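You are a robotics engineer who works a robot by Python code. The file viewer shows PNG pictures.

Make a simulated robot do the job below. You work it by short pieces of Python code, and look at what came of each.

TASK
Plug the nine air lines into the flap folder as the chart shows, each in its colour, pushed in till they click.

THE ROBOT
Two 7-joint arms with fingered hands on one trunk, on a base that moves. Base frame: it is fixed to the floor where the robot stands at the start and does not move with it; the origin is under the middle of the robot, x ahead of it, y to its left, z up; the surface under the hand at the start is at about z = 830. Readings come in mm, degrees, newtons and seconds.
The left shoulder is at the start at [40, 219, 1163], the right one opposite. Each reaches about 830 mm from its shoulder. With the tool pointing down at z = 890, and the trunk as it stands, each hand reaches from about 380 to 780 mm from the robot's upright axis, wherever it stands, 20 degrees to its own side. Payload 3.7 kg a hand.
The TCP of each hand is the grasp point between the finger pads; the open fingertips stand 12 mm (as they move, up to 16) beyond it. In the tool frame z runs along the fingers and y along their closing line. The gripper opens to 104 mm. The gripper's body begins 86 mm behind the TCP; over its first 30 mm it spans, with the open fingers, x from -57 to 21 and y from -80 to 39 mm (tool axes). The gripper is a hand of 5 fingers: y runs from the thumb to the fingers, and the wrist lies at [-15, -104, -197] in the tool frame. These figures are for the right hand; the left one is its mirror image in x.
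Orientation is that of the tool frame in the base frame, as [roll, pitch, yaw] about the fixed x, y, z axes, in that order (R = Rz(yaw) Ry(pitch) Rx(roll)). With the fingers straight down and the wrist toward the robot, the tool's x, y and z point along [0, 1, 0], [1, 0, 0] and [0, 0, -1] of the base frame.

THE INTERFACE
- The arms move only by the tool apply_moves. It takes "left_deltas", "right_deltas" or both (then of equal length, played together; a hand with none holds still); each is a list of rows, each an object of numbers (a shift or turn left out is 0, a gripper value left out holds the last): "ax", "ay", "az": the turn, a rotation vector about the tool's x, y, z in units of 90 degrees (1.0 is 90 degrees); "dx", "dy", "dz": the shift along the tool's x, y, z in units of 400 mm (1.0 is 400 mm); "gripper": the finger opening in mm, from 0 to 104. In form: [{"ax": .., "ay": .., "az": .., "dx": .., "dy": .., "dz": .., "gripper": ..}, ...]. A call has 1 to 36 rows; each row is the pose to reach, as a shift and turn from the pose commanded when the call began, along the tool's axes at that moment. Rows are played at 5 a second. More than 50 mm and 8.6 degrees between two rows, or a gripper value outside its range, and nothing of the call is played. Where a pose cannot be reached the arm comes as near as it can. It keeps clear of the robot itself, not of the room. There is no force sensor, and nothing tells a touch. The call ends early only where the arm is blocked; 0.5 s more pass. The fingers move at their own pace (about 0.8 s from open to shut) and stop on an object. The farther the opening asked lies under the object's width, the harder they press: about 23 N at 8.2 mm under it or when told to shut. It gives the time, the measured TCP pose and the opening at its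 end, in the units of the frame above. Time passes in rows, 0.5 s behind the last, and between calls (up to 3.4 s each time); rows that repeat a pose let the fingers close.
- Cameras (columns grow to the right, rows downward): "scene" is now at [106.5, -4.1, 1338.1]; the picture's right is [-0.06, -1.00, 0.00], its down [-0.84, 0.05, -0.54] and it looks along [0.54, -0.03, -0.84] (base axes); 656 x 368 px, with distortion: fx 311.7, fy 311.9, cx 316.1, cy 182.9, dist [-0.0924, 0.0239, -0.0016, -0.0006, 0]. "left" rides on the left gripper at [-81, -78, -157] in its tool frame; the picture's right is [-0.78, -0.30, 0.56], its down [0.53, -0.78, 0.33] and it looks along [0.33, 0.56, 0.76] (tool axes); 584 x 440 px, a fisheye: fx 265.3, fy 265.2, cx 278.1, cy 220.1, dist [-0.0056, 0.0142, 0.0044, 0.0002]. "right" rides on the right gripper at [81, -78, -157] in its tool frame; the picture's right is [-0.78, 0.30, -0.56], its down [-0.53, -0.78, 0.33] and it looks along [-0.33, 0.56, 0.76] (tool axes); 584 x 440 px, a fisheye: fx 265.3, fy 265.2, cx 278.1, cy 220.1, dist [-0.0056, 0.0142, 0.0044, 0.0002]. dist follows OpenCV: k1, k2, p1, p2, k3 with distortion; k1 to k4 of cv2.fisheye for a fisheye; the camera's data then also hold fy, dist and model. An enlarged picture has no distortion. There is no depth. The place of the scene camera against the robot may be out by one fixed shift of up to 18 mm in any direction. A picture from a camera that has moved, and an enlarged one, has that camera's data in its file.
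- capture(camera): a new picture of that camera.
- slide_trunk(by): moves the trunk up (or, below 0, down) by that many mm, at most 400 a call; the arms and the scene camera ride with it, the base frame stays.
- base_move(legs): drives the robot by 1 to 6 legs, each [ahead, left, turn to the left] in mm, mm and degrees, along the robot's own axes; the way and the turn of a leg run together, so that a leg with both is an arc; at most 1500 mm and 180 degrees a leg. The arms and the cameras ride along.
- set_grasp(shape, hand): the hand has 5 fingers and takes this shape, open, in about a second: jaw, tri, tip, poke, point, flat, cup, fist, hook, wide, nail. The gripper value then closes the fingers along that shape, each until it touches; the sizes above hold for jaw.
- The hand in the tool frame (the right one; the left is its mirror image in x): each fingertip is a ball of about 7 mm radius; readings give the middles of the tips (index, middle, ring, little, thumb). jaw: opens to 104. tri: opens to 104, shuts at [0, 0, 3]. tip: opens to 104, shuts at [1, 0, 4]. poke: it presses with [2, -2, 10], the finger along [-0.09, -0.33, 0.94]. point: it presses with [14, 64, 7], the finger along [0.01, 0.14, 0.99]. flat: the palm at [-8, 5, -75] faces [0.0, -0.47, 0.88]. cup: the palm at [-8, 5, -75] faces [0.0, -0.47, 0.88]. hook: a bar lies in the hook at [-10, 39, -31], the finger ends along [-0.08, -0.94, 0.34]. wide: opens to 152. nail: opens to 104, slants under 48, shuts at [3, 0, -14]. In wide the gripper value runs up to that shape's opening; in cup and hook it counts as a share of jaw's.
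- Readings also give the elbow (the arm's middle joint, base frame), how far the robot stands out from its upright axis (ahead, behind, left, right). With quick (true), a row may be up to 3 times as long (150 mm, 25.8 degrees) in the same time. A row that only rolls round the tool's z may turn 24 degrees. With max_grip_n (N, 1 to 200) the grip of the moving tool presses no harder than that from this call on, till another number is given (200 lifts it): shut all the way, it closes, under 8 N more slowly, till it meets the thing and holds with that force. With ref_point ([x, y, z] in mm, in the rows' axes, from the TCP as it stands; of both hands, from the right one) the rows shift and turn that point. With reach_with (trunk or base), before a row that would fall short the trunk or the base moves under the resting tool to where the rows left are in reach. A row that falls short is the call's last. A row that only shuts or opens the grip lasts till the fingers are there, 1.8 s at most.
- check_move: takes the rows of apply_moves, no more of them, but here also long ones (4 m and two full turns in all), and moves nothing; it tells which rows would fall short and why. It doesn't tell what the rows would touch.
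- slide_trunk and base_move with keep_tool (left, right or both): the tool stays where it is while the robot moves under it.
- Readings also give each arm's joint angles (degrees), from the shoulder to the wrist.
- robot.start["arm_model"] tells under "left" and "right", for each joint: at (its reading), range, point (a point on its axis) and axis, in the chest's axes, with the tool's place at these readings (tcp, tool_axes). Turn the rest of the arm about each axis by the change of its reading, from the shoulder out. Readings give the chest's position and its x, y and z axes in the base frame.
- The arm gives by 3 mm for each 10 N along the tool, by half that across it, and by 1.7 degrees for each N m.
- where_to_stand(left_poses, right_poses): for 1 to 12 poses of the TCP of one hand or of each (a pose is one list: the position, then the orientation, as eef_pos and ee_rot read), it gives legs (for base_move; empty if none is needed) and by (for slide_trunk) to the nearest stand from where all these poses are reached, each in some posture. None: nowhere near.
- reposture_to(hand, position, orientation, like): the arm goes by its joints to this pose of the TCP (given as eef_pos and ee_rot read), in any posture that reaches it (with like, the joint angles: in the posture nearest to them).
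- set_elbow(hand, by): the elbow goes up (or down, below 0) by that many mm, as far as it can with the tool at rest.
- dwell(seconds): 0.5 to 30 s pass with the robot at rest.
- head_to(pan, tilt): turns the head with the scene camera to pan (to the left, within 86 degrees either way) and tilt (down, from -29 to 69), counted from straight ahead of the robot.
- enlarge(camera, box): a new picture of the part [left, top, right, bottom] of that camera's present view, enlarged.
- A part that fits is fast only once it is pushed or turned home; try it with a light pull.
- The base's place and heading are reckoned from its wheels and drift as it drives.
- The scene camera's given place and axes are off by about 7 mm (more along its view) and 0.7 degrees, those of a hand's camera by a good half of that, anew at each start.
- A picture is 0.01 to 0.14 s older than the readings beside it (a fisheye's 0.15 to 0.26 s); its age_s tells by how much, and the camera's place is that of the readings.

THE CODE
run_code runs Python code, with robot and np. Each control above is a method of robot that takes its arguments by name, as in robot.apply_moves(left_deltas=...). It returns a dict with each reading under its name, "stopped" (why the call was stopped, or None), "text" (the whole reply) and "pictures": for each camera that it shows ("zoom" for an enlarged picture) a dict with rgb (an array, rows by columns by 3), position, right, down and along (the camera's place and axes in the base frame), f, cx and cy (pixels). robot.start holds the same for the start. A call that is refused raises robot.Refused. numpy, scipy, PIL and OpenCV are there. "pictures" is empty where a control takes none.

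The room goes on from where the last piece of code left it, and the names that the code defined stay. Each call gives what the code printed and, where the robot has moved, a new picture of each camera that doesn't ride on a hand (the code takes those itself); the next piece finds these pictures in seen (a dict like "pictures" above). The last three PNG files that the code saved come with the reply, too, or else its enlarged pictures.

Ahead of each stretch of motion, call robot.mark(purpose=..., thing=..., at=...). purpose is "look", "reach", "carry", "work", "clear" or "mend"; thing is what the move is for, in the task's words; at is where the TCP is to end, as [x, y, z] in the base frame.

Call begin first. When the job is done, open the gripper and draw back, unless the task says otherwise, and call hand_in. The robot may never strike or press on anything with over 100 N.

Request:
begin()

```text
The code runs in /workdir/runs/start0.
time: 0.0
left_eef_pos: [447.7, 200.1, 1131.9]
left_ee_rot: [-179.9, -0.1, 90.0]
left_finger_gap: 103.7
left_shape: jaw
left_fingertips: [[-7.0, 57.6, 2.8], [11.4, 59.1, 4.6], [28.3, 60.0, -0.5], [42.6, 56.5, -19.4], [0.4, -58.5, 2.0]]
left_joint angles: [85.1, 46.6, -47.4, 118.9, 69.2, -110.4, 58.0]
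left_elbow: [268.1, 439.3, 1157.4]
right_eef_pos: [414.8, -99.4, 1076.9]
right_ee_rot: [-179.8, 0.0, 90.1]
right_finger_gap: 103.5
right_shape: jaw
right_fingertips: [[5.3, 58.2, 2.8], [-11.4, 59.2, 3.5], [-28.2, 58.8, 0.0], [-43.1, 56.8, -18.3], [0.2, -58.7, 1.8]]
right_joint angles: [93.5, 37.1, -68.8, 127.2, 68.3, -105.0, 82.3]
right_elbow: [304.0, -395.7, 1190.6]
trunk travel left (down, up): [-400.0, 71.0]
robot x, y, heading: [-2.8, -1.3, 0.0]
stands out: [524.0, 343.0, 516.0, 466.0]
chest position: [2.8, 1.0, 1162.5]
chest axes: [[1.0, 0.0, -0.0021], [0.0, 1.0, -0.0004], [0.0021, 0.0004, 1.0]]
head pan, tilt: [-3.2, 57.3]
at 0 s; pictures: scene
```

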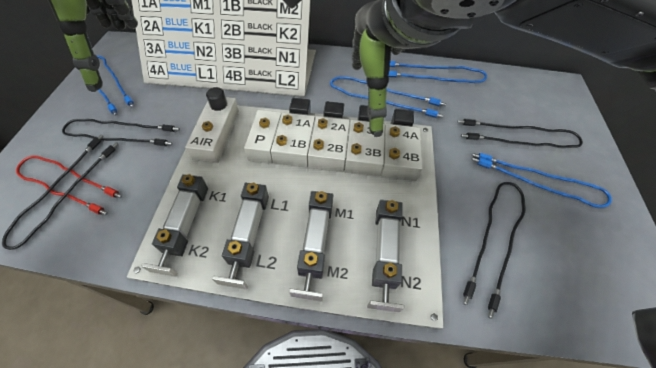

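```python
from PIL import Image
import cv2, json
print(robot.start.keys())
for k,v in robot.start.items():
    if k not in('pictures','text'): print(k, v)
print({k:(v if k!='rgb' else v.shape) for k,v in robot.start['pictures']['scene'].items()})
for c in ['left','right']:
    r=robot.capture(camera=c)
    p=r['pictures'][c]
    print({k:(v if k!='rgb' else v.shape) for k,v in p.items()})
    Image.fromarray(p['rgb']).resize((1168,880),Image.LANCZOS).save(c+'.png')
r=robot.enlarge(camera='scene',box=[110,0,330,124])
Image.fromarray(r['pictures']['zoom']['rgb']).save('z.png')
print({k:(v if k!='rgb' else v.shape) for k,v in r['pictures']['zoom'].items()})
```

```text
dict_keys(['stopped', 'text', 'time', 'left_eef_pos', 'left_ee_rot', 'left_finger_gap', 'left_shape', 'left_fingertips', 'left_joint angles', 'left_elbow', 'right_eef_pos', 'right_ee_rot', 'right_finger_gap', 'right_shape', 'right_fingertips', 'right_joint angles', 'right_elbow', 'trunk travel left (down, up)', 'robot x, y, heading', 'stands out', 'chest position', 'chest axes', 'head pan, tilt', 'pictures', 'arm_model'])
stopped None
time 0.0
left_eef_pos [447.7, 200.1, 1131.9]
left_ee_rot [-179.9, -0.1, 90.0]
left_finger_gap 103.7
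left_shape jaw
left_fingertips [[-7.0, 57.6, 2.8], [11.4, 59.1, 4.6], [28.3, 60.0, -0.5], [42.6, 56.5, -19.4], [0.4, -58.5, 2.0]]
left_joint angles [85.1, 46.6, -47.4, 118.9, 69.2, -110.4, 58.0]
left_elbow [268.1, 439.3, 1157.4]
right_eef_pos [414.8, -99.4, 1076.9]
right_ee_rot [-179.8, 0.0, 90.1]
right_finger_gap 103.5
right_shape jaw
right_fingertips [[5.3, 58.2, 2.8], [-11.4, 59.2, 3.5], [-28.2, 58.8, 0.0], [-43.1, 56.8, -18.3], [0.2, -58.7, 1.8]]
right_joint angles [93.5, 37.1, -68.8, 127.2, 68.3, -105.0, 82.3]
right_elbow [304.0, -395.7, 1190.6]
trunk travel left (down, up) [-400.0, 71.0]
robot x, y, heading [-2.8, -1.3, 0.0]
stands out [524.0, 343.0, 516.0, 466.0]
chest position [2.8, 1.0, 1162.5]
chest axes [[1.0, 0.0, -0.0021], [0.0, 1.0, -0.0004], [0.0021, 0.0004, 1.0]]
head pan, tilt [-3.2, 57.3]
arm_model {'left': {'at': [85.07, 46.55, -47.42, 118.9, 69.23, -110.44, 57.95], 'range': [[-66.0, 170.0], [-23.0, 147.0], [-147.0, 147.0], [2.0, 144.0], [-164.0, 164.0], [-115.0, 115.0], [-172.0, 172.0]], 'point': [[37.6, 150.1, 0.7], [37.6, 218.7, 0.8], [102.8, 287.8, -4.7], [266.7, 438.8, -4.9], [301.7, 372.2, 54.4], [338.5, 214.0, 169.6], [371.8, 214.0, 125.8]], 'axis': [[0.0, -1.0, -0.0004], [0.0839, -0.0004, 0.9965], [-0.6852, -0.726, 0.0574], [0.4277, -0.4649, -0.7752], [-0.1849, 0.7944, -0.5785], [-0.6756, -0.5303, -0.5122], [-0.6042, 0.0001, 0.7968]], 'slides': [False, False, False, False, False, False, False], 'tcp': [443.6, 199.0, -27.3], 'tool_axes': [[0.0004, 1.0, 0.0002], [1.0, -0.0004, 0.003], [0.003, 0.0002, -1.0]]}, 'right': {'at': [93.54, 37.07, -68.85, 127.17, 68.32, -104.99, 82.27], 'range': [[-66.0, 170.0], [-23.0, 147.0], [-147.0, 147.0], [2.0, 144.0], [-164.0, 164.0], [-115.0, 115.0], [-172.0, 172.0]], 'point': [[37.6, -151.1, 0.6], [37.6, -219.6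, 0.6], [113.3, -277.0, 5.4], [300.9, -395.9, 24.6], [315.2, -306.9, 56.9], [304.8, -116.3, 113.7], [338.0, -116.3, 69.9]], 'axis': [[0.0, -1.0, -0.0004], [0.0638, 0.0004, -0.998], [0.7963, -0.6028, 0.0507], [-0.2766, -0.2883, 0.9167], [-0.0523, 0.957, 0.2852], [0.7895, -0.1352, 0.5987], [0.6042, 0.0003, -0.7968]], 'slides': [False, False, False, False, False, False, False], 'tcp': [409.8, -101.3, -83.2], 'tool_axes': [[0.0004, 1.0, 0.0006], [1.0, -0.0004, 0.003], [0.003, 0.0006, -1.0]]}}
{'position': array([ 106.5,   -4.1, 1338.1]), 'right': array([-5.580e-02, -9.984e-01,  5.000e-04]), 'down': array([-0.8415,  0.0467, -0.5382]), 'along': array([ 0.5374, -0.0305, -0.8428]), 'f': 311.7, 'cx': 316.1, 'cy': 182.9, 'fy': 311.9, 'dist': array([-0.0924,  0.0239, -0.0016, -0.0006,  0.    ]), 'model': 'radial', 'age_s': 0.021, 'rgb': (368, 656, 3)}
{'position': array([ 370.9,  117.9, 1291.5]), 'right': array([-0.298 , -0.7768, -0.5546]), 'down': array([-0.7765,  0.5352, -0.3324]), 'along': array([ 0.5551,  0.3317, -0.7628]), 'f': 265.3, 'cx': 278.1, 'cy': 220.1, 'fy': 265.2, 'dist': array([-0.0056,  0.0142,  0.0044,  0.0002]), 'model': 'fisheye', 'age_s': 0.184, 'rgb': (440, 584, 3)}
{'position': array([ 337.5,  -18.7, 1233.5]), 'right': array([ 0.2954, -0.7769,  0.556 ]), 'down': array([-0.7787, -0.533 , -0.3309]), 'along': array([ 0.5534, -0.3353, -0.7625]), 'f': 265.3, 'cx': 278.1, 'cy': 220.1, 'fy': 265.2, 'dist': array([-0.0056,  0.0142,  0.0044,  0.0002]), 'model': 'fisheye', 'age_s': 0.166, 'rgb': (440, 584, 3)}
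{'position': array([ 106.5,   -4.1, 1338.1]), 'right': array([-5.580e-02, -9.984e-01,  5.000e-04]), 'down': array([-0.8415,  0.0467, -0.5382]), 'along': array([ 0.5374, -0.0305, -0.8428]), 'f': 861.6, 'cx': 610.9, 'cy': 536.1, 'age_s': 0.021, 'rgb': (373, 656, 3)}
at 0 s; pictures: left.png, right.png, z.png
```

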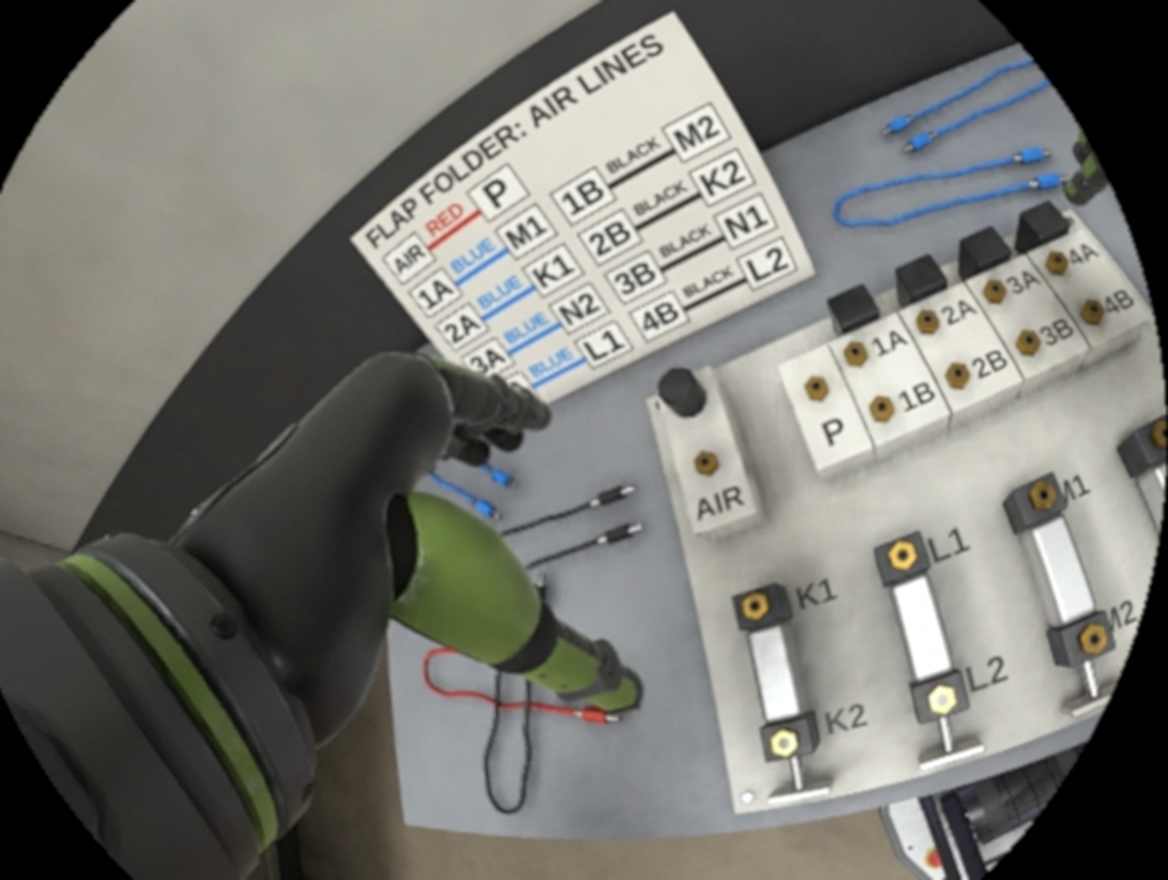

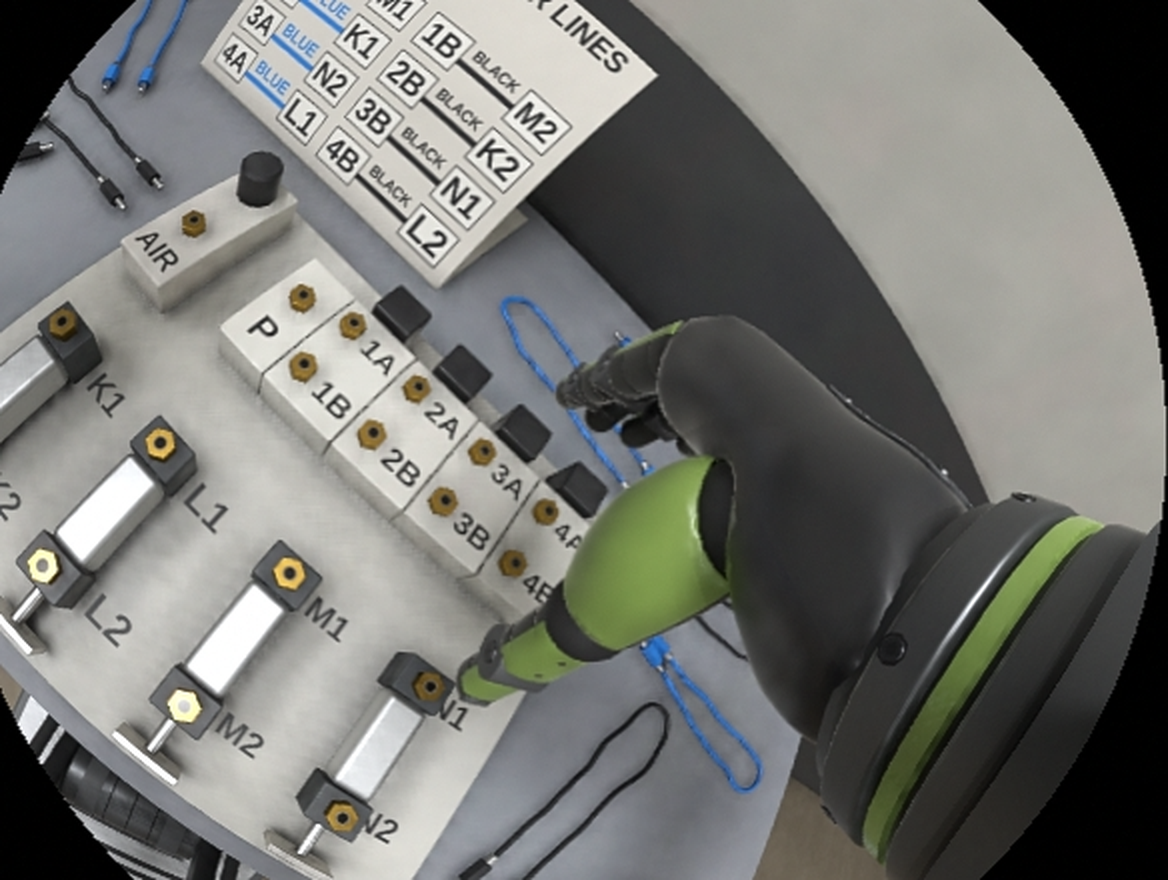

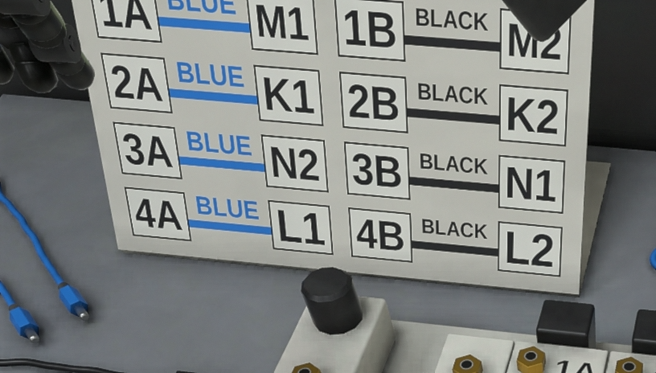

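```python
S0=robot.start['pictures']['scene']
def enl(cam,box,name=None):
    r=robot.enlarge(camera=cam,box=box); p=r['pictures']['zoom']
    if name: Image.fromarray(p['rgb']).save(name)
    return p
def mosaic(ps,name,cols=2):
    ims=[p['rgb'] if isinstance(p,dict) else p for p in ps]
    h=max(i.shape[0] for i in ims); w=max(i.shape[1] for i in ims)
    rows=(len(ims)+cols-1)//cols
    M=np.zeros((h*rows,w*cols,3),np.uint8)
    for k,i in enumerate(ims):
        M[(k//cols)*h:(k//cols)*h+i.shape[0],(k%cols)*w:(k%cols)*w+i.shape[1]]=i
    Image.fromarray(M).save(name)
Z={}
Z['l1']=enl('scene',[40,50,200,140]);Z['l2']=enl('scene',[60,110,200,190]);Z['l3']=enl('scene',[0,140,160,230]);Z['l4']=enl('scene',[0,190,160,280])
mosaic([Z['l1'],Z['l2'],Z['l3'],Z['l4']],'a.png')
Z['r1']=enl('scene',[320,45,500,146]);Z['r2']=enl('scene',[440,100,600,190]);Z['r3']=enl('scene',[460,140,620,230]);Z['r4']=enl('scene',[420,230,580,320])
mosaic([Z['r1'],Z['r2'],Z['r3'],Z['r4']],'b.png')
Z['p1']=enl('scene',[170,85,310,165]);Z['p2']=enl('scene',[295,100,435,180]);Z['p3']=enl('scene',[120,170,300,290]);Z['p4']=enl('scene',[275,185,455,305])
mosaic([Z['p1'],Z['p2'],Z['p3'],Z['p4']],'c.png')
for k in Z: print(k,Z[k]['rgb'].shape,Z[k]['f'],Z[k]['cx'],Z[k]['cy'])
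```

```text
l1 (373, 656, 3) 1140.5 1086.3 526.2
l2 (373, 656, 3) 1326.1 1155.9 333.3
l3 (373, 656, 3) 1119.7 1229.1 175.8
l4 (373, 656, 3) 1111.8 1225.1 -16.3
r1 (373, 656, 3) 1081.8 -13.6 500.6
r2 (373, 656, 3) 1137.0 -459.3 333.1
r3 (373, 656, 3) 1121.4 -528.6 176.0
r4 (373, 656, 3) 1137.0 -384.3 -171.7
p1 (373, 656, 3) 1409.8 681.1 453.7
p2 (373, 656, 3) 1427.5 98.8 386.0
p3 (373, 656, 3) 926.4 656.8 39.0
p4 (373, 656, 3) 935.4 174.8 -6.4
at 0 s; pictures: a.png, b.png, c.png
```

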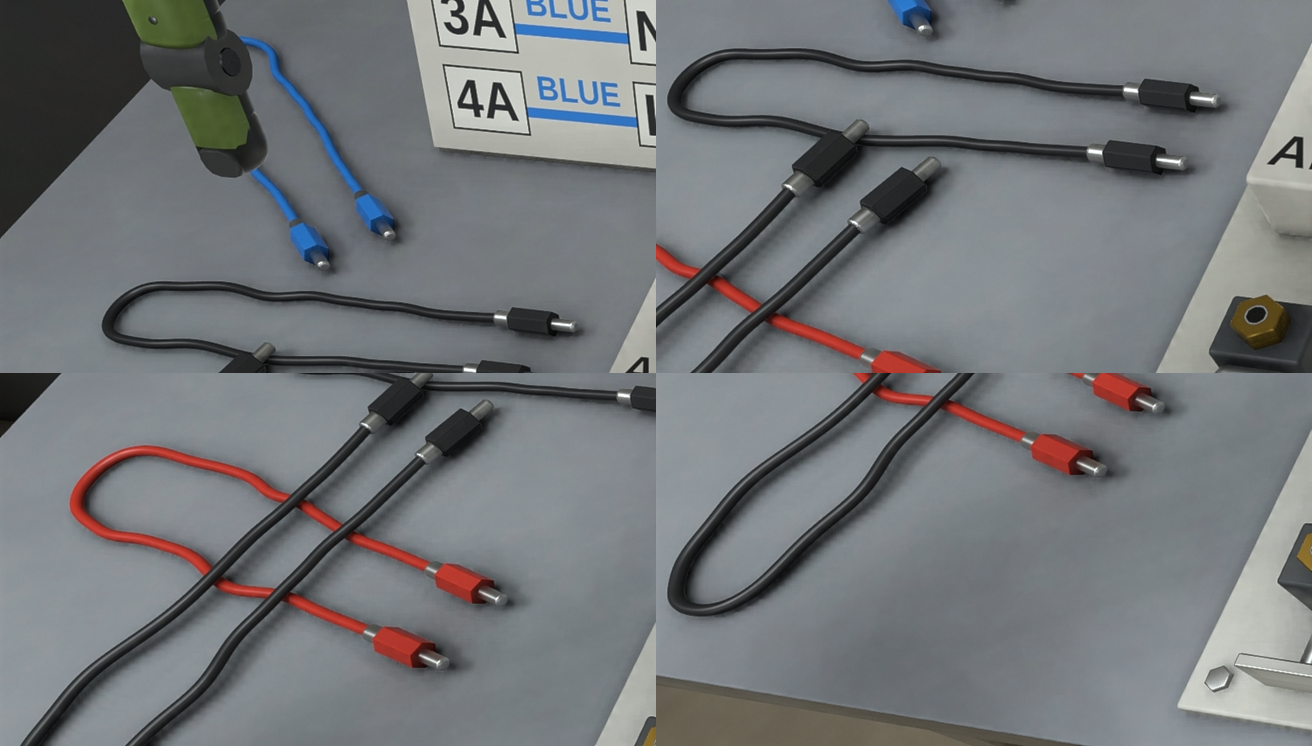

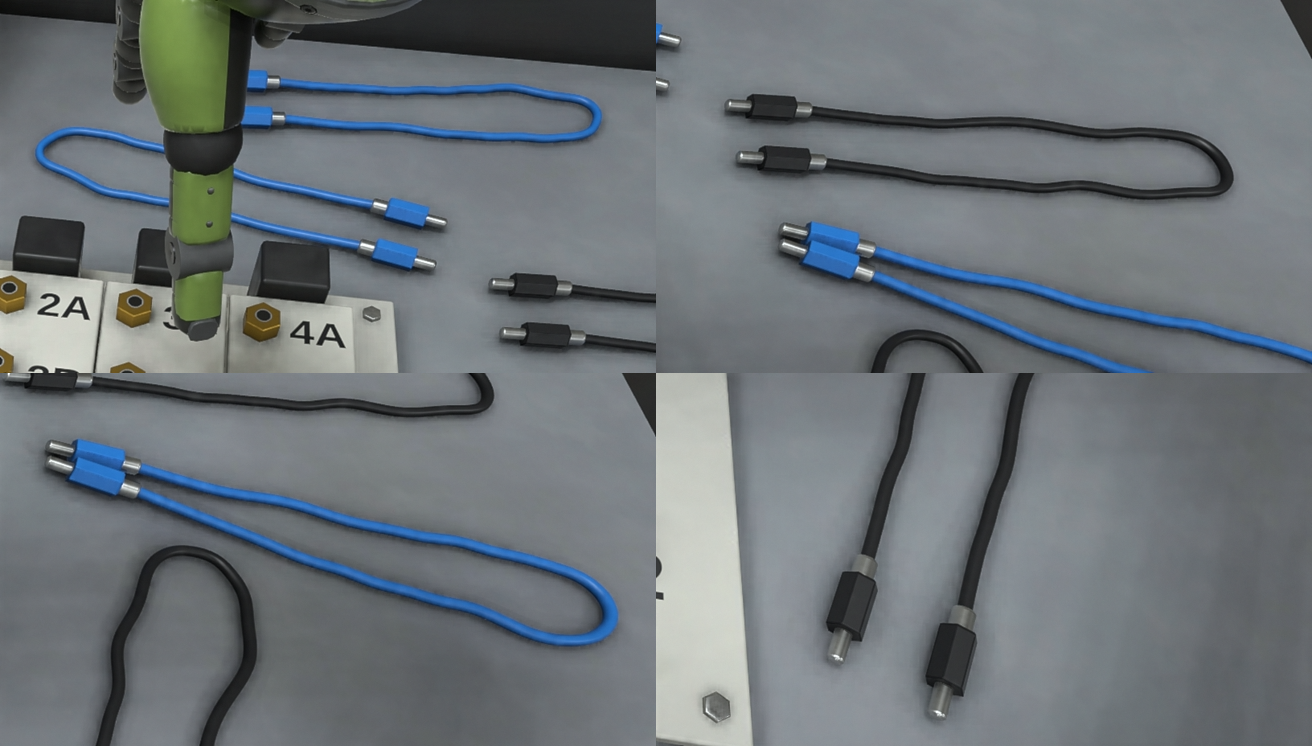

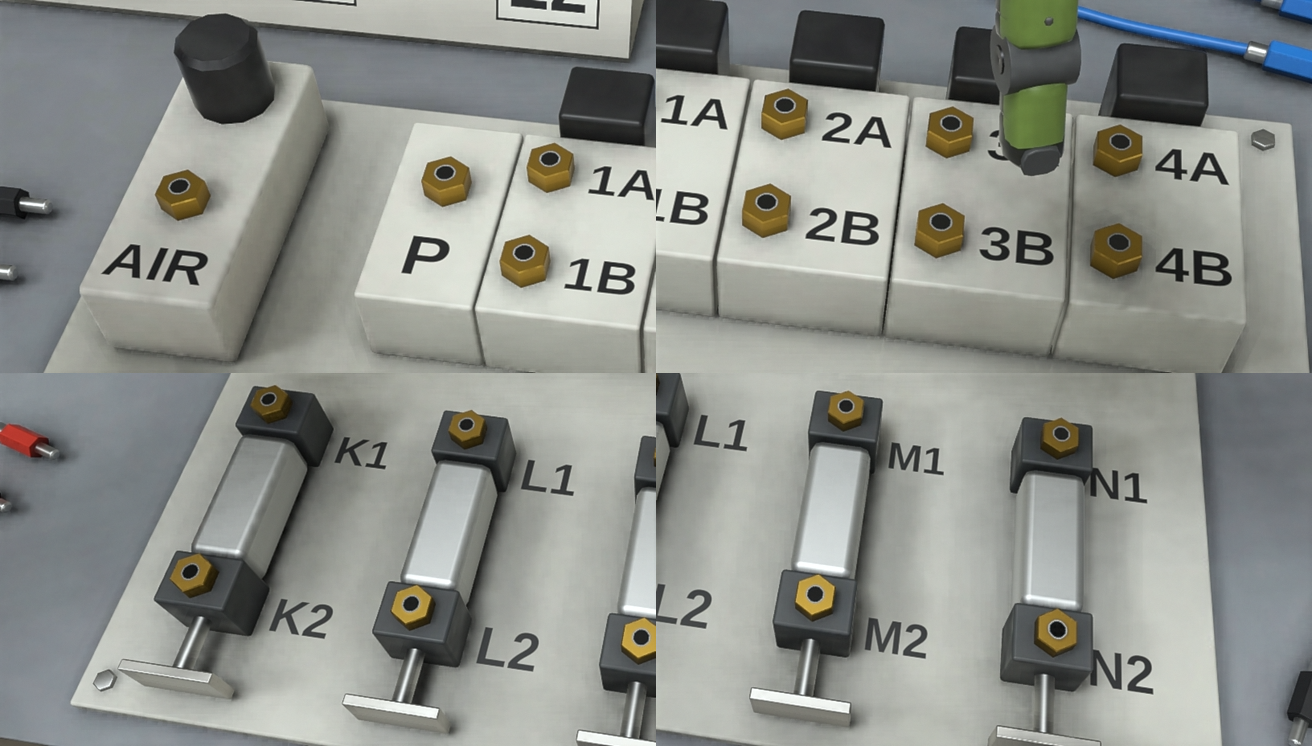

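```python
from scipy.spatial.transform import Rotation as Rot
from scipy.optimize import least_squares
np.set_printoptions(precision=2,suppress=True,linewidth=160)
def camR(p):
    M=np.array([p['right'],p['down'],p['along']],float).T
    u,s,vt=np.linalg.svd(M); return u@vt
def ray_c(p,uv):
    uv=np.array(uv,float).reshape(-1,1,2)
    K=np.array([[p['f'],0,p['cx']],[0,p.get('fy',p['f']),p['cy']],[0,0,1]],float)
    m=p.get('model')
    if m=='fisheye': n=cv2.fisheye.undistortPoints(uv,K,np.array(p['dist'],float))
    elif m=='radial': n=cv2.undistortPointsIter(uv,K,np.array(p['dist'],float),None,None,(3,50,1e-9))
    else: n=(uv-[p['cx'],p['cy']])/p['f']
    n=n.reshape(-1,2); d=np.c_[n,np.ones(len(n))]
    return d/np.linalg.norm(d,axis=1,keepdims=True)
def ray(p,uv):
    d=ray_c(p,uv)@camR(p).T
    return d[0] if len(d)==1 else d
def proj(p,X):
    X=np.array(X,float).reshape(-1,3); c=(X-p['position'])@camR(p)
    K=np.array([[p['f'],0,p['cx']],[0,p.get('fy',p['f']),p['cy']],[0,0,1]],float)
    m=p.get('model')
    if m=='fisheye': o=cv2.fisheye.projectPoints(c.reshape(-1,1,3),np.zeros(3),np.zeros(3),K,np.array(p['dist'],float))[0]
    elif m=='radial': o=cv2.projectPoints(c.reshape(-1,1,3),np.zeros(3),np.zeros(3),K,np.array(p['dist'],float))[0]
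    else: o=c[:,:2]/c[:,2:]*p['f']+[p['cx'],p['cy']]
    o=o.reshape(-1,2); return o[0] if len(o)==1 else o
def onz(p,uv,z):
    d=ray(p,uv); o=np.array(p['position'],float)
    return o+d*((z-o[2])/d[...,2])[...,None] if d.ndim>1 else o+d*(z-o[2])/d[2]
def tri(rays):
    A=np.zeros((3,3));b=np.zeros(3)
    for o,d in rays:
        M=np.eye(3)-np.outer(d,d);A+=M;b+=M@o
    X=np.linalg.solve(A,b)
    return X,[np.linalg.norm(np.cross(X-o,d)) for o,d in rays]
L0=robot.capture(camera='left')['pictures']['left'];R0=robot.capture(camera='right')['pictures']['right']
pix={'AIR':[(207,126),(706,462),(193,221)],'P':[(264,122),(816,387),(302,296)],'1A':[(287,119),(855,352),(352,324)],'1B':[(282,139),(881,407),(303,364)],
'2A':[(322,123),(927,320),(417,386)],'2B':[(318,143),(958,374),(371,432)],'3A':[(357,126),(995,289),(482,450)],'3B':[(356,148),(1029,341),(442,499)],
'4A':[(394,131),(1057,261),(545,510)],'4B':[(394,152),(1093,311),(512,562)],'K1':[(189,179),(754,606),(63,320)],'K2':[(164,235),(784,743),None],
'L1':[(253,187),(902,555),(161,442)],'L2':[(234,247),(941,699),(43,566)],'M1':[(321,197),(1043,495),(290,572)],'M2':[(310,259),(1094,639),(184,706)],
'N1':[(391,206),None,(430,686)],'N2':[(390,269),None,(342,818)]}
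P0={}
for k,v in pix.items():
    rs=[]
    for p,uv,s in zip([S0,L0,R0],v,[1,2,2]):
        if uv: rs.append((np.array(p['position']),ray(p,(np.array(uv)+.5)/s-.5)))
    X,e=tri(rs);P0[k]=X;print(k,X,np.array(e))
```

```text
AIR [561.64 184.92 877.47] [13.15 10.27  8.63]
P [562.13  69.09 879.94] [12.15  8.69  7.  ]
1A [567.55  23.05 880.22] [11.81  8.54  6.33]
1B [516.17  33.87 877.44] [10.89  8.65  6.63]
2A [554.03 -47.12 879.1 ] [11.83  8.2   6.78]
2B [500.12 -35.74 879.69] [10.86  8.5   6.07]
3A [ 537.98 -115.92  882.23] [10.81  7.9   5.16]
3B [ 486.67 -107.21  876.4 ] [10.43  8.81  6.06]
4A [ 526.16 -189.09  875.95] [9.82 7.87 5.2 ]
4B [ 472.75 -178.78  874.63] [8.9  7.72 4.78]
K1 [435.03 204.09 872.07] [10.75 10.26  9.15]
K2 [321.55 225.92 867.19] [9.93 9.93]
L1 [409.85  84.33 873.72] [10.68 10.07  6.99]
L2 [299.37 108.3  870.28] [11.01 11.96  5.96]
M1 [385.19 -35.23 870.12] [11.01 10.3   6.02]
M2 [273.93 -12.06 869.45] [11.18 11.91  4.77]
N1 [ 365.09 -158.58  845.88] [4.65 4.65]
N2 [ 247.82 -132.9   853.  ] [3.02 3.02]
at 0 s; pictures: none, as the robot has not moved
```

```python
from scipy import ndimage as ndi
def zoom_at(cam,uv,hw=25):
    W,H=(656,368) if cam=='scene' else (584,440)
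    hh=hw*H/W
    l=int(round(min(max(uv[0]-hw,0),W-2*hw)));t=int(round(min(max(uv[1]-hh,0),H-2*hh)))
    return enl(cam,[l,t,int(l+2*hw),int(round(t+2*hh))])
def find_hole(p,guess,rad):
    im=p['rgb'].astype(float);g=im.mean(2)
    yy,xx=np.mgrid[:g.shape[0],:g.shape[1]]
    near=(xx-guess[0])**2+(yy-guess[1])**2<(rad*4)**2
    brass=((im[...,0]-im[...,2])>35)&near
    brass=ndi.binary_closing(brass,iterations=2)
    lab,n=ndi.label(brass)
    if n==0: return None
    k=np.argmax(ndi.sum(brass,lab,range(1,n+1)))+1
    pts=np.argwhere(lab==k)[:,::-1].astype(np.int32)
    hull=cv2.convexHull(pts);m=np.zeros(g.shape,np.uint8);cv2.fillConvexPoly(m,hull,1)
    inner=(m>0)&((im[...,0]-im[...,2])<22)&(g<60)
    inner=ndi.binary_opening(inner,iterations=2)
    lab,n=ndi.label(inner)
    if n==0: return None
    k=np.argmax(ndi.sum(inner,lab,range(1,n+1)))+1
    c=np.argwhere(lab==k)[:,::-1]
    return c.mean(0),len(c)
OBS={};tiles=[]
for k,v in pix.items():
    for cam,p,uv,s in zip(['scene','left','right'],[S0,L0,R0],v,[1,2,2]):
        if not uv: 
            tiles.append(np.zeros((140,140,3),np.uint8));continue
        uv=(np.array(uv)+.5)/s-.5
        z=zoom_at(cam,uv,50)
        g=proj(z,np.array(p['position'])+400*ray(p,uv))
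        rad=4/450*z['f']
        h=find_hole(z,g,rad*1.3)
        im=z['rgb'].copy()
        if h is not None:
            OBS[(k,cam)]=ray_c(z,h[0])[0]; cv2.drawMarker(im,tuple(int(round(a)) for a in h[0]),(255,0,0),0,8,1)
        im=np.pad(im,((70,70),(70,70),(0,0)));gx,gy=int(g[0]),int(g[1])
        t=im[gy:gy+140,gx:gx+140].copy();cv2.putText(t,k+cam[0],(2,14),0,.5,(255,0,255),1);tiles.append(t)
mosaic(tiles,'a.png',9)
print(z['f'],z['rgb'].shape,z['along'],z['cx'],z['cy'])
```

```text
869.5 (584, 584, 3) [ 0.55 -0.34 -0.76] 796.1 -534.8
at 0 s; pictures: a.png
```

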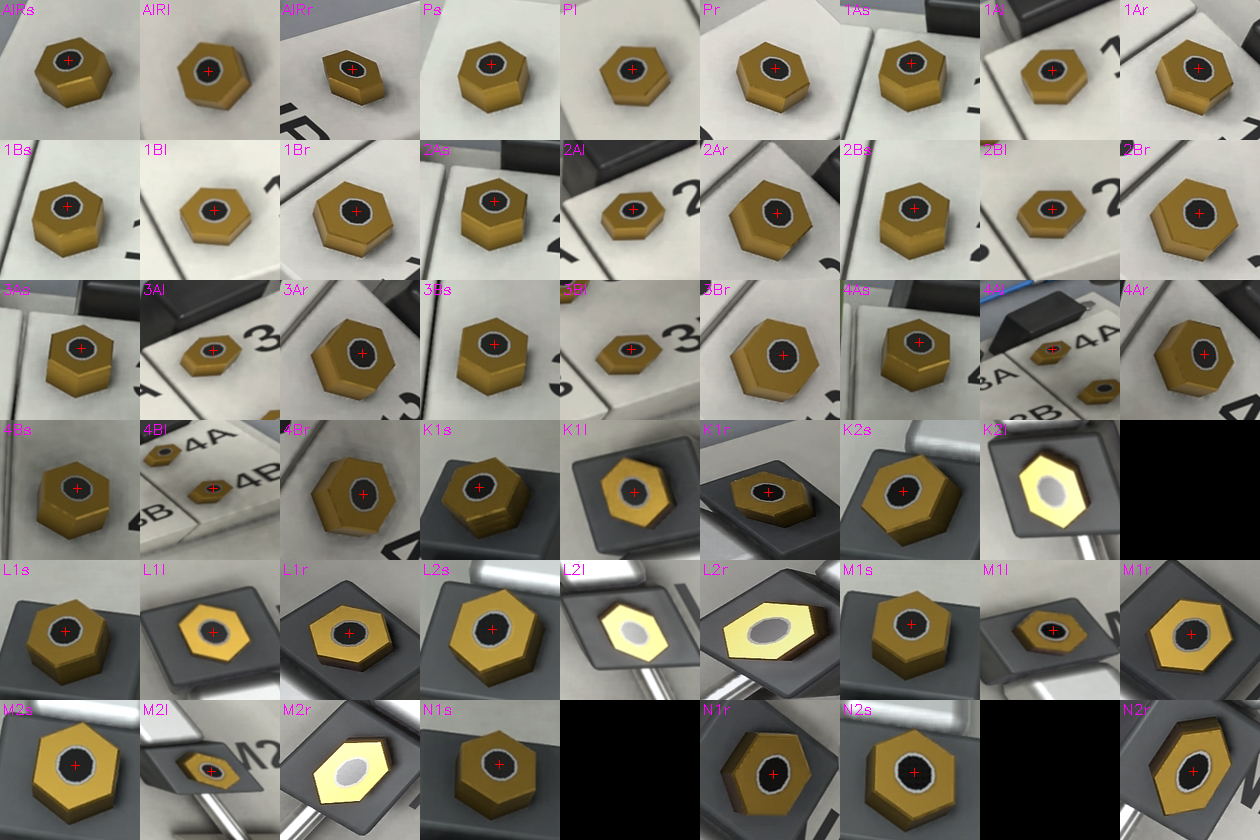

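```python
names=list(pix.keys())
CAM0={'scene':S0,'left':L0,'right':R0}
grp=lambda k: 0 if k=='AIR' else (1 if k[0] in 'P1234' else 2)
def unpack(x):
    C={c:x[6*i:6*i+6] for i,c in enumerate(['scene','left','right'])}
    zs=x[18:21];P={k:np.r_[x[21+2*i:23+2*i],zs[grp(k)]] for i,k in enumerate(names)}
    return C,P
def corr(p,c):
    q=dict(p);R=camR(p);R2=R@Rot.from_rotvec(np.radians(c[3:])).as_matrix()
    q['position']=np.array(p['position'])+R@c[:3];q['right'],q['down'],q['along']=R2.T
    return q
def res(x,v=False):
    C,P=unpack(x);r=[]
    cc={c:corr(CAM0[c],C[c]) for c in C}
    for (k,c),d in OBS.items():
        e=(P[k]-cc[c]['position'])@camR(cc[c]);e/=np.linalg.norm(e)
        r+=list((e-d)/0.0005)
    for c in C:
        r+=list(C[c][:3]/(12 if c=='scene' else 2.5))+list(C[c][3:]/(0.5 if c=='scene' else 0.28))
    return np.array(r)
x0=np.r_[np.zeros(18),877,878,870,np.concatenate([P0[k][:2] for k in names])]
s=least_squares(res,x0);CC,PORT=unpack(s.x)
print(CC);print(np.sqrt(np.mean(s.fun[:-18]**2)),np.abs(s.fun[:-18]).max())
for k in names: print(k,PORT[k])
print(np.sqrt(np.diag(np.linalg.inv(s.jac.T@s.jac)))[:27])
for a,b in [('1A','2A'),('2A','3A'),('1A','1B'),('K1','K2'),('K1','L1'),('L1','M1'),('M1','N1'),('AIR','P')]: print(a,b,np.linalg.norm(PORT[a]-PORT[b]))
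```

```text
{'scene': array([  7.15, -15.68,  16.03,   0.28,  -0.03,   0.13]), 'left': array([-1.54,  0.58, -1.81,  0.08, -0.13,  0.3 ]), 'right': array([-0.57,  0.84,  1.61, -0.21,  0.05, -0.44])}
0.1191611100120508 0.3943889982344073
AIR [556.35 175.32 895.46]
P [557.66  63.77 895.34]
1A [563.18  19.27 895.34]
1B [511.21  30.17 895.34]
2A [548.96 -48.65 895.34]
2B [497.02 -37.75 895.34]
3A [ 534.79 -116.65  895.34]
3B [ 482.82 -105.78  895.34]
4A [ 520.58 -184.62  895.34]
4B [ 468.6  -173.77  895.34]
K1 [431.79 191.72 895.14]
K2 [327.85 213.41 895.14]
L1 [408.08  78.45 895.14]
L2 [304.16 100.18 895.14]
M1 [384.33 -34.9  895.14]
M2 [280.52 -13.03 895.14]
N1 [ 360.59 -148.22  895.14]
N2 [ 256.71 -126.43  895.14]
[2.58 3.79 4.18 0.19 0.16 0.16 2.38 1.87 1.81 0.18 0.15 0.17 1.92 2.13 1.98 0.17 0.16 0.16 8.21 8.13 8.08 5.01 3.43 4.96 2.06 5.07 2.13]
1A 2A 69.39665006946103
2A 3A 69.46207745485047
1A 1B 53.10077860723646
K1 K2 106.17269242239166
K1 L1 115.72422043199958
L1 M1 115.80801391390214
M1 N1 115.7804965343938
AIR P 111.55630666797417
at 0 s; pictures: none, as the robot has not moved
```

```python
PP={'blueL':(122,105),'blackL1':(168,135),'blackL2':(100,147),'red':(104,201),'blueR1':(385,68),'blueR2':(431,107),'blackR1':(470,129),'blueR3':(484,161),'blackR2':(482,298)}
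ZP={}
for k,uv in PP.items():
    ZP[k]=zoom_at('scene',uv,50)
def grid(p,step=50):
    im=p['rgb'].copy()
    for x in range(0,im.shape[1],step):
        cv2.line(im,(x,0),(x,6),(255,255,0),1);cv2.putText(im,str(x),(x+2,16),0,.35,(255,255,0),1)
    for y in range(0,im.shape[0],step):
        cv2.line(im,(0,y),(6,y),(255,255,0),1);cv2.putText(im,str(y),(8,y+4),0,.35,(255,255,0),1)
    return im
ks=list(PP)
mosaic([grid(ZP[k]) for k in ks[:4]],'a.png');mosaic([grid(ZP[k]) for k in ks[4:8]],'b.png');mosaic([grid(ZP[ks[8]])],'c.png',1)
print([ZP[k]['rgb'].shape for k in ks])
```

```text
[(373, 656, 3), (373, 656, 3), (373, 656, 3), (373, 656, 3), (373, 656, 3), (373, 656, 3), (373, 656, 3), (373, 656, 3), (373, 656, 3)]
at 0 s; pictures: a.png, b.png, c.png
```

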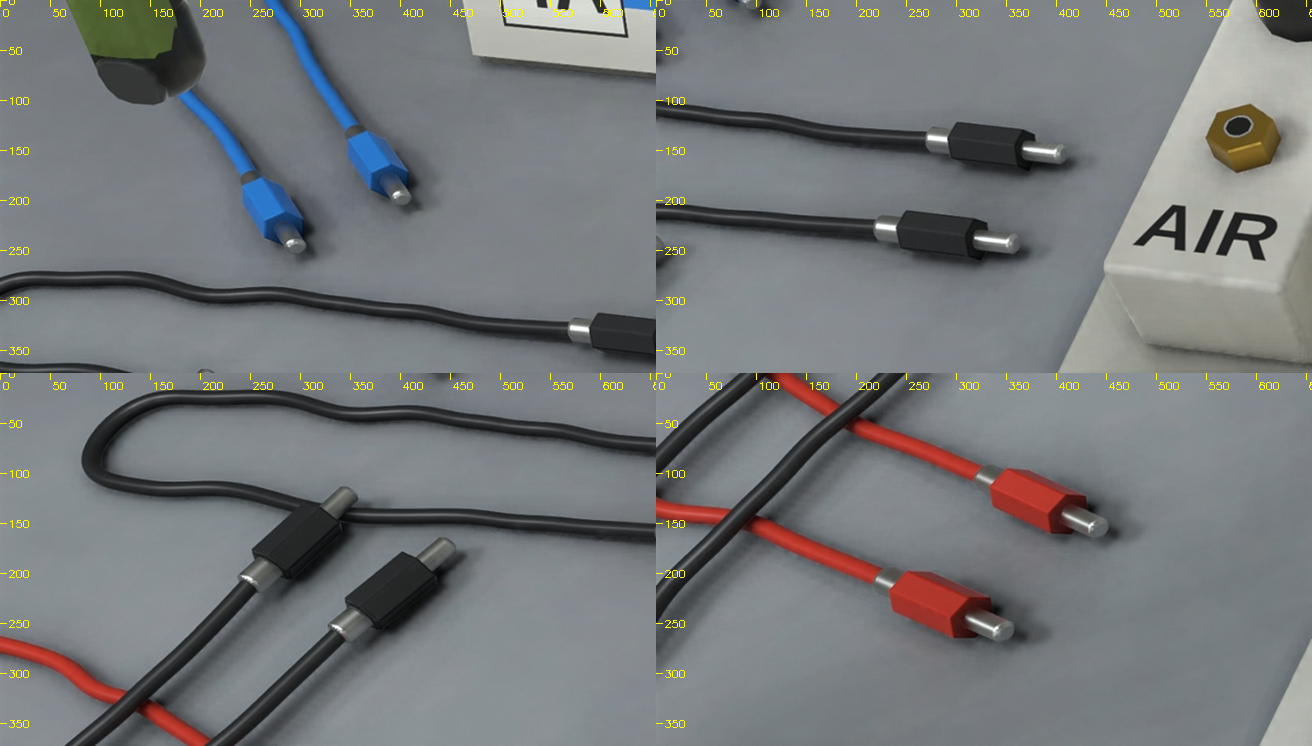

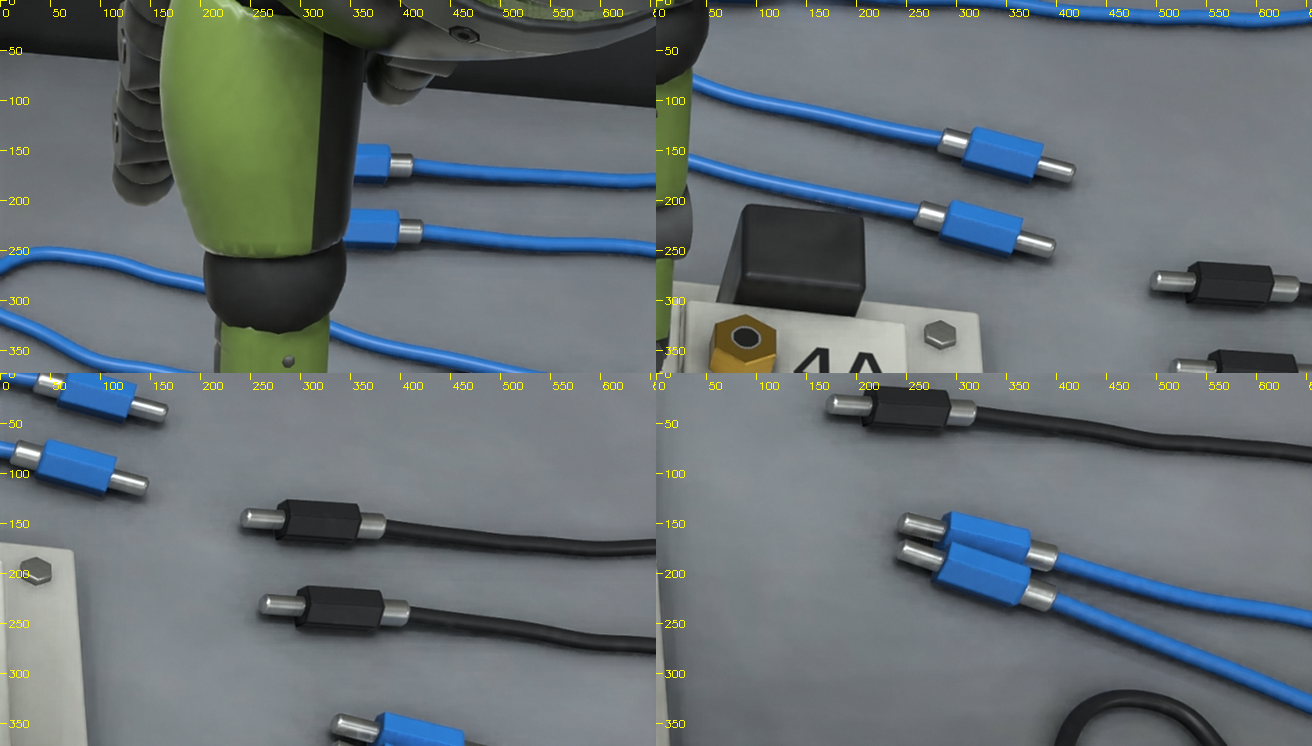

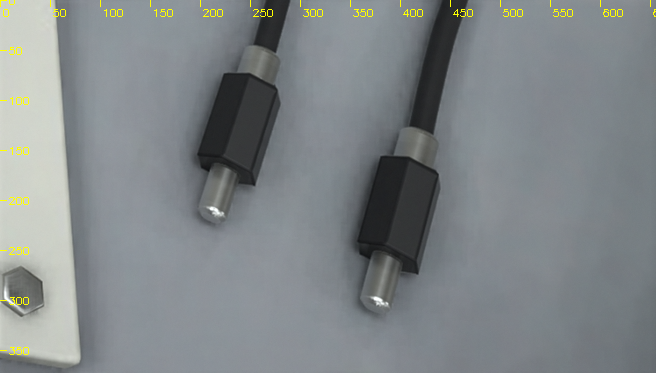

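```python
def C(p,cam): return corr(p,CC[cam])
PL={ # tip end, ferrule rear
'blueL':[((296,246),(245,175)),((402,197),(353,129))],
'blackL1':[((410,155),(272,138)),((363,243),(219,228))],
'blackL2':[((349,121),(247,209)),((447,172),(337,257))],
'red':[((447,154),(322,101)),((353,257),(222,204))],
'blueR2':[((419,174),(284,139)),((399,249),(260,211))],
'blackR1':[((241,144),(385,154)),((260,231),(409,241))],
'blueR3':[((242,149),(399,186)),((241,178),(397,228))],
'blackR2':[((211,217),(263,53)),((375,308),(419,134))]}
for k,v in PL.items():
    for t,r in v:
        p=C(ZP[k],'scene');a=onz(p,t,838);b=onz(p,r,838)
        d=a-b;print(k,a,b,round(np.linalg.norm(d),1),round(np.degrees(np.arctan2(d[1],d[0])),1))
zl=[zoom_at('left',(305,255),45),zoom_at('left',(458,67),45),zoom_at('left',(300,355),45),zoom_at('left',(518,84),45)]
zr=[zoom_at('right',(66,90),45),zoom_at('right',(64,40),45),zoom_at('right',(328,328),45),zoom_at('right',(240,420),45)]
mosaic([grid(z) for z in zl],'a.png');mosaic([grid(z) for z in zr],'b.png')
print([z['rgb'].shape for z in zl+zr])
```

```text
blueL [661.59 420.68 838.  ] [702.15 452.32 838.  ] 51.4 -142.0
blueL [686.13 387.84 838.  ] [726.47 417.84 838.  ] 50.3 -143.4
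blackL1 [602.12 257.79 838.  ] [613.03 307.55 838.  ] 50.9 -102.4
blackL1 [562.79 266.27 838.  ] [572.32 316.28 838.  ] 50.9 -100.8
blackL2 [596.88 431.67 838.  ] [557.31 453.86 838.  ] 45.4 -29.3
blackL2 [570.36 388.98 838.  ] [533.91 415.33 838.  ] 45.0 -35.9
red [437.68 341.76 838.  ] [460.07 387.66 838.  ] 51.1 -116.0
red [402.39 359.72 838.  ] [423.46 406.2  838.  ] 51.0 -114.4
blueR2 [ 643.79 -342.34  838.  ] [ 664.82 -297.97  838.  ] 49.1 -115.4
blueR2 [ 607.03 -324.44  838.  ] [ 628.51 -280.05  838.  ] 49.3 -115.8
blackR1 [ 590.33 -353.32  838.  ] [ 582.54 -403.01  838.  ] 50.3 81.1
blackR1 [ 549.45 -347.17  838.  ] [ 541.98 -396.97  838.  ] 50.4 81.5
blueR3 [ 497.14 -354.51  838.  ] [ 479.04 -400.79  838.  ] 49.7 68.6
blueR3 [ 485.28 -350.14  838.  ] [ 462.46 -393.7   838.  ] 49.2 62.3
blackR2 [ 209.13 -248.16  838.  ] [ 249.05 -275.52  838.  ] 48.4 145.6
blackR2 [ 185.75 -281.95  838.  ] [ 226.13 -309.08  838.  ] 48.6 146.1
[(584, 584, 3), (584, 584, 3), (584, 584, 3), (584, 584, 3), (584, 584, 3), (584, 584, 3), (584, 584, 3), (584, 584, 3)]
at 0 s; pictures: a.png, b.png
```

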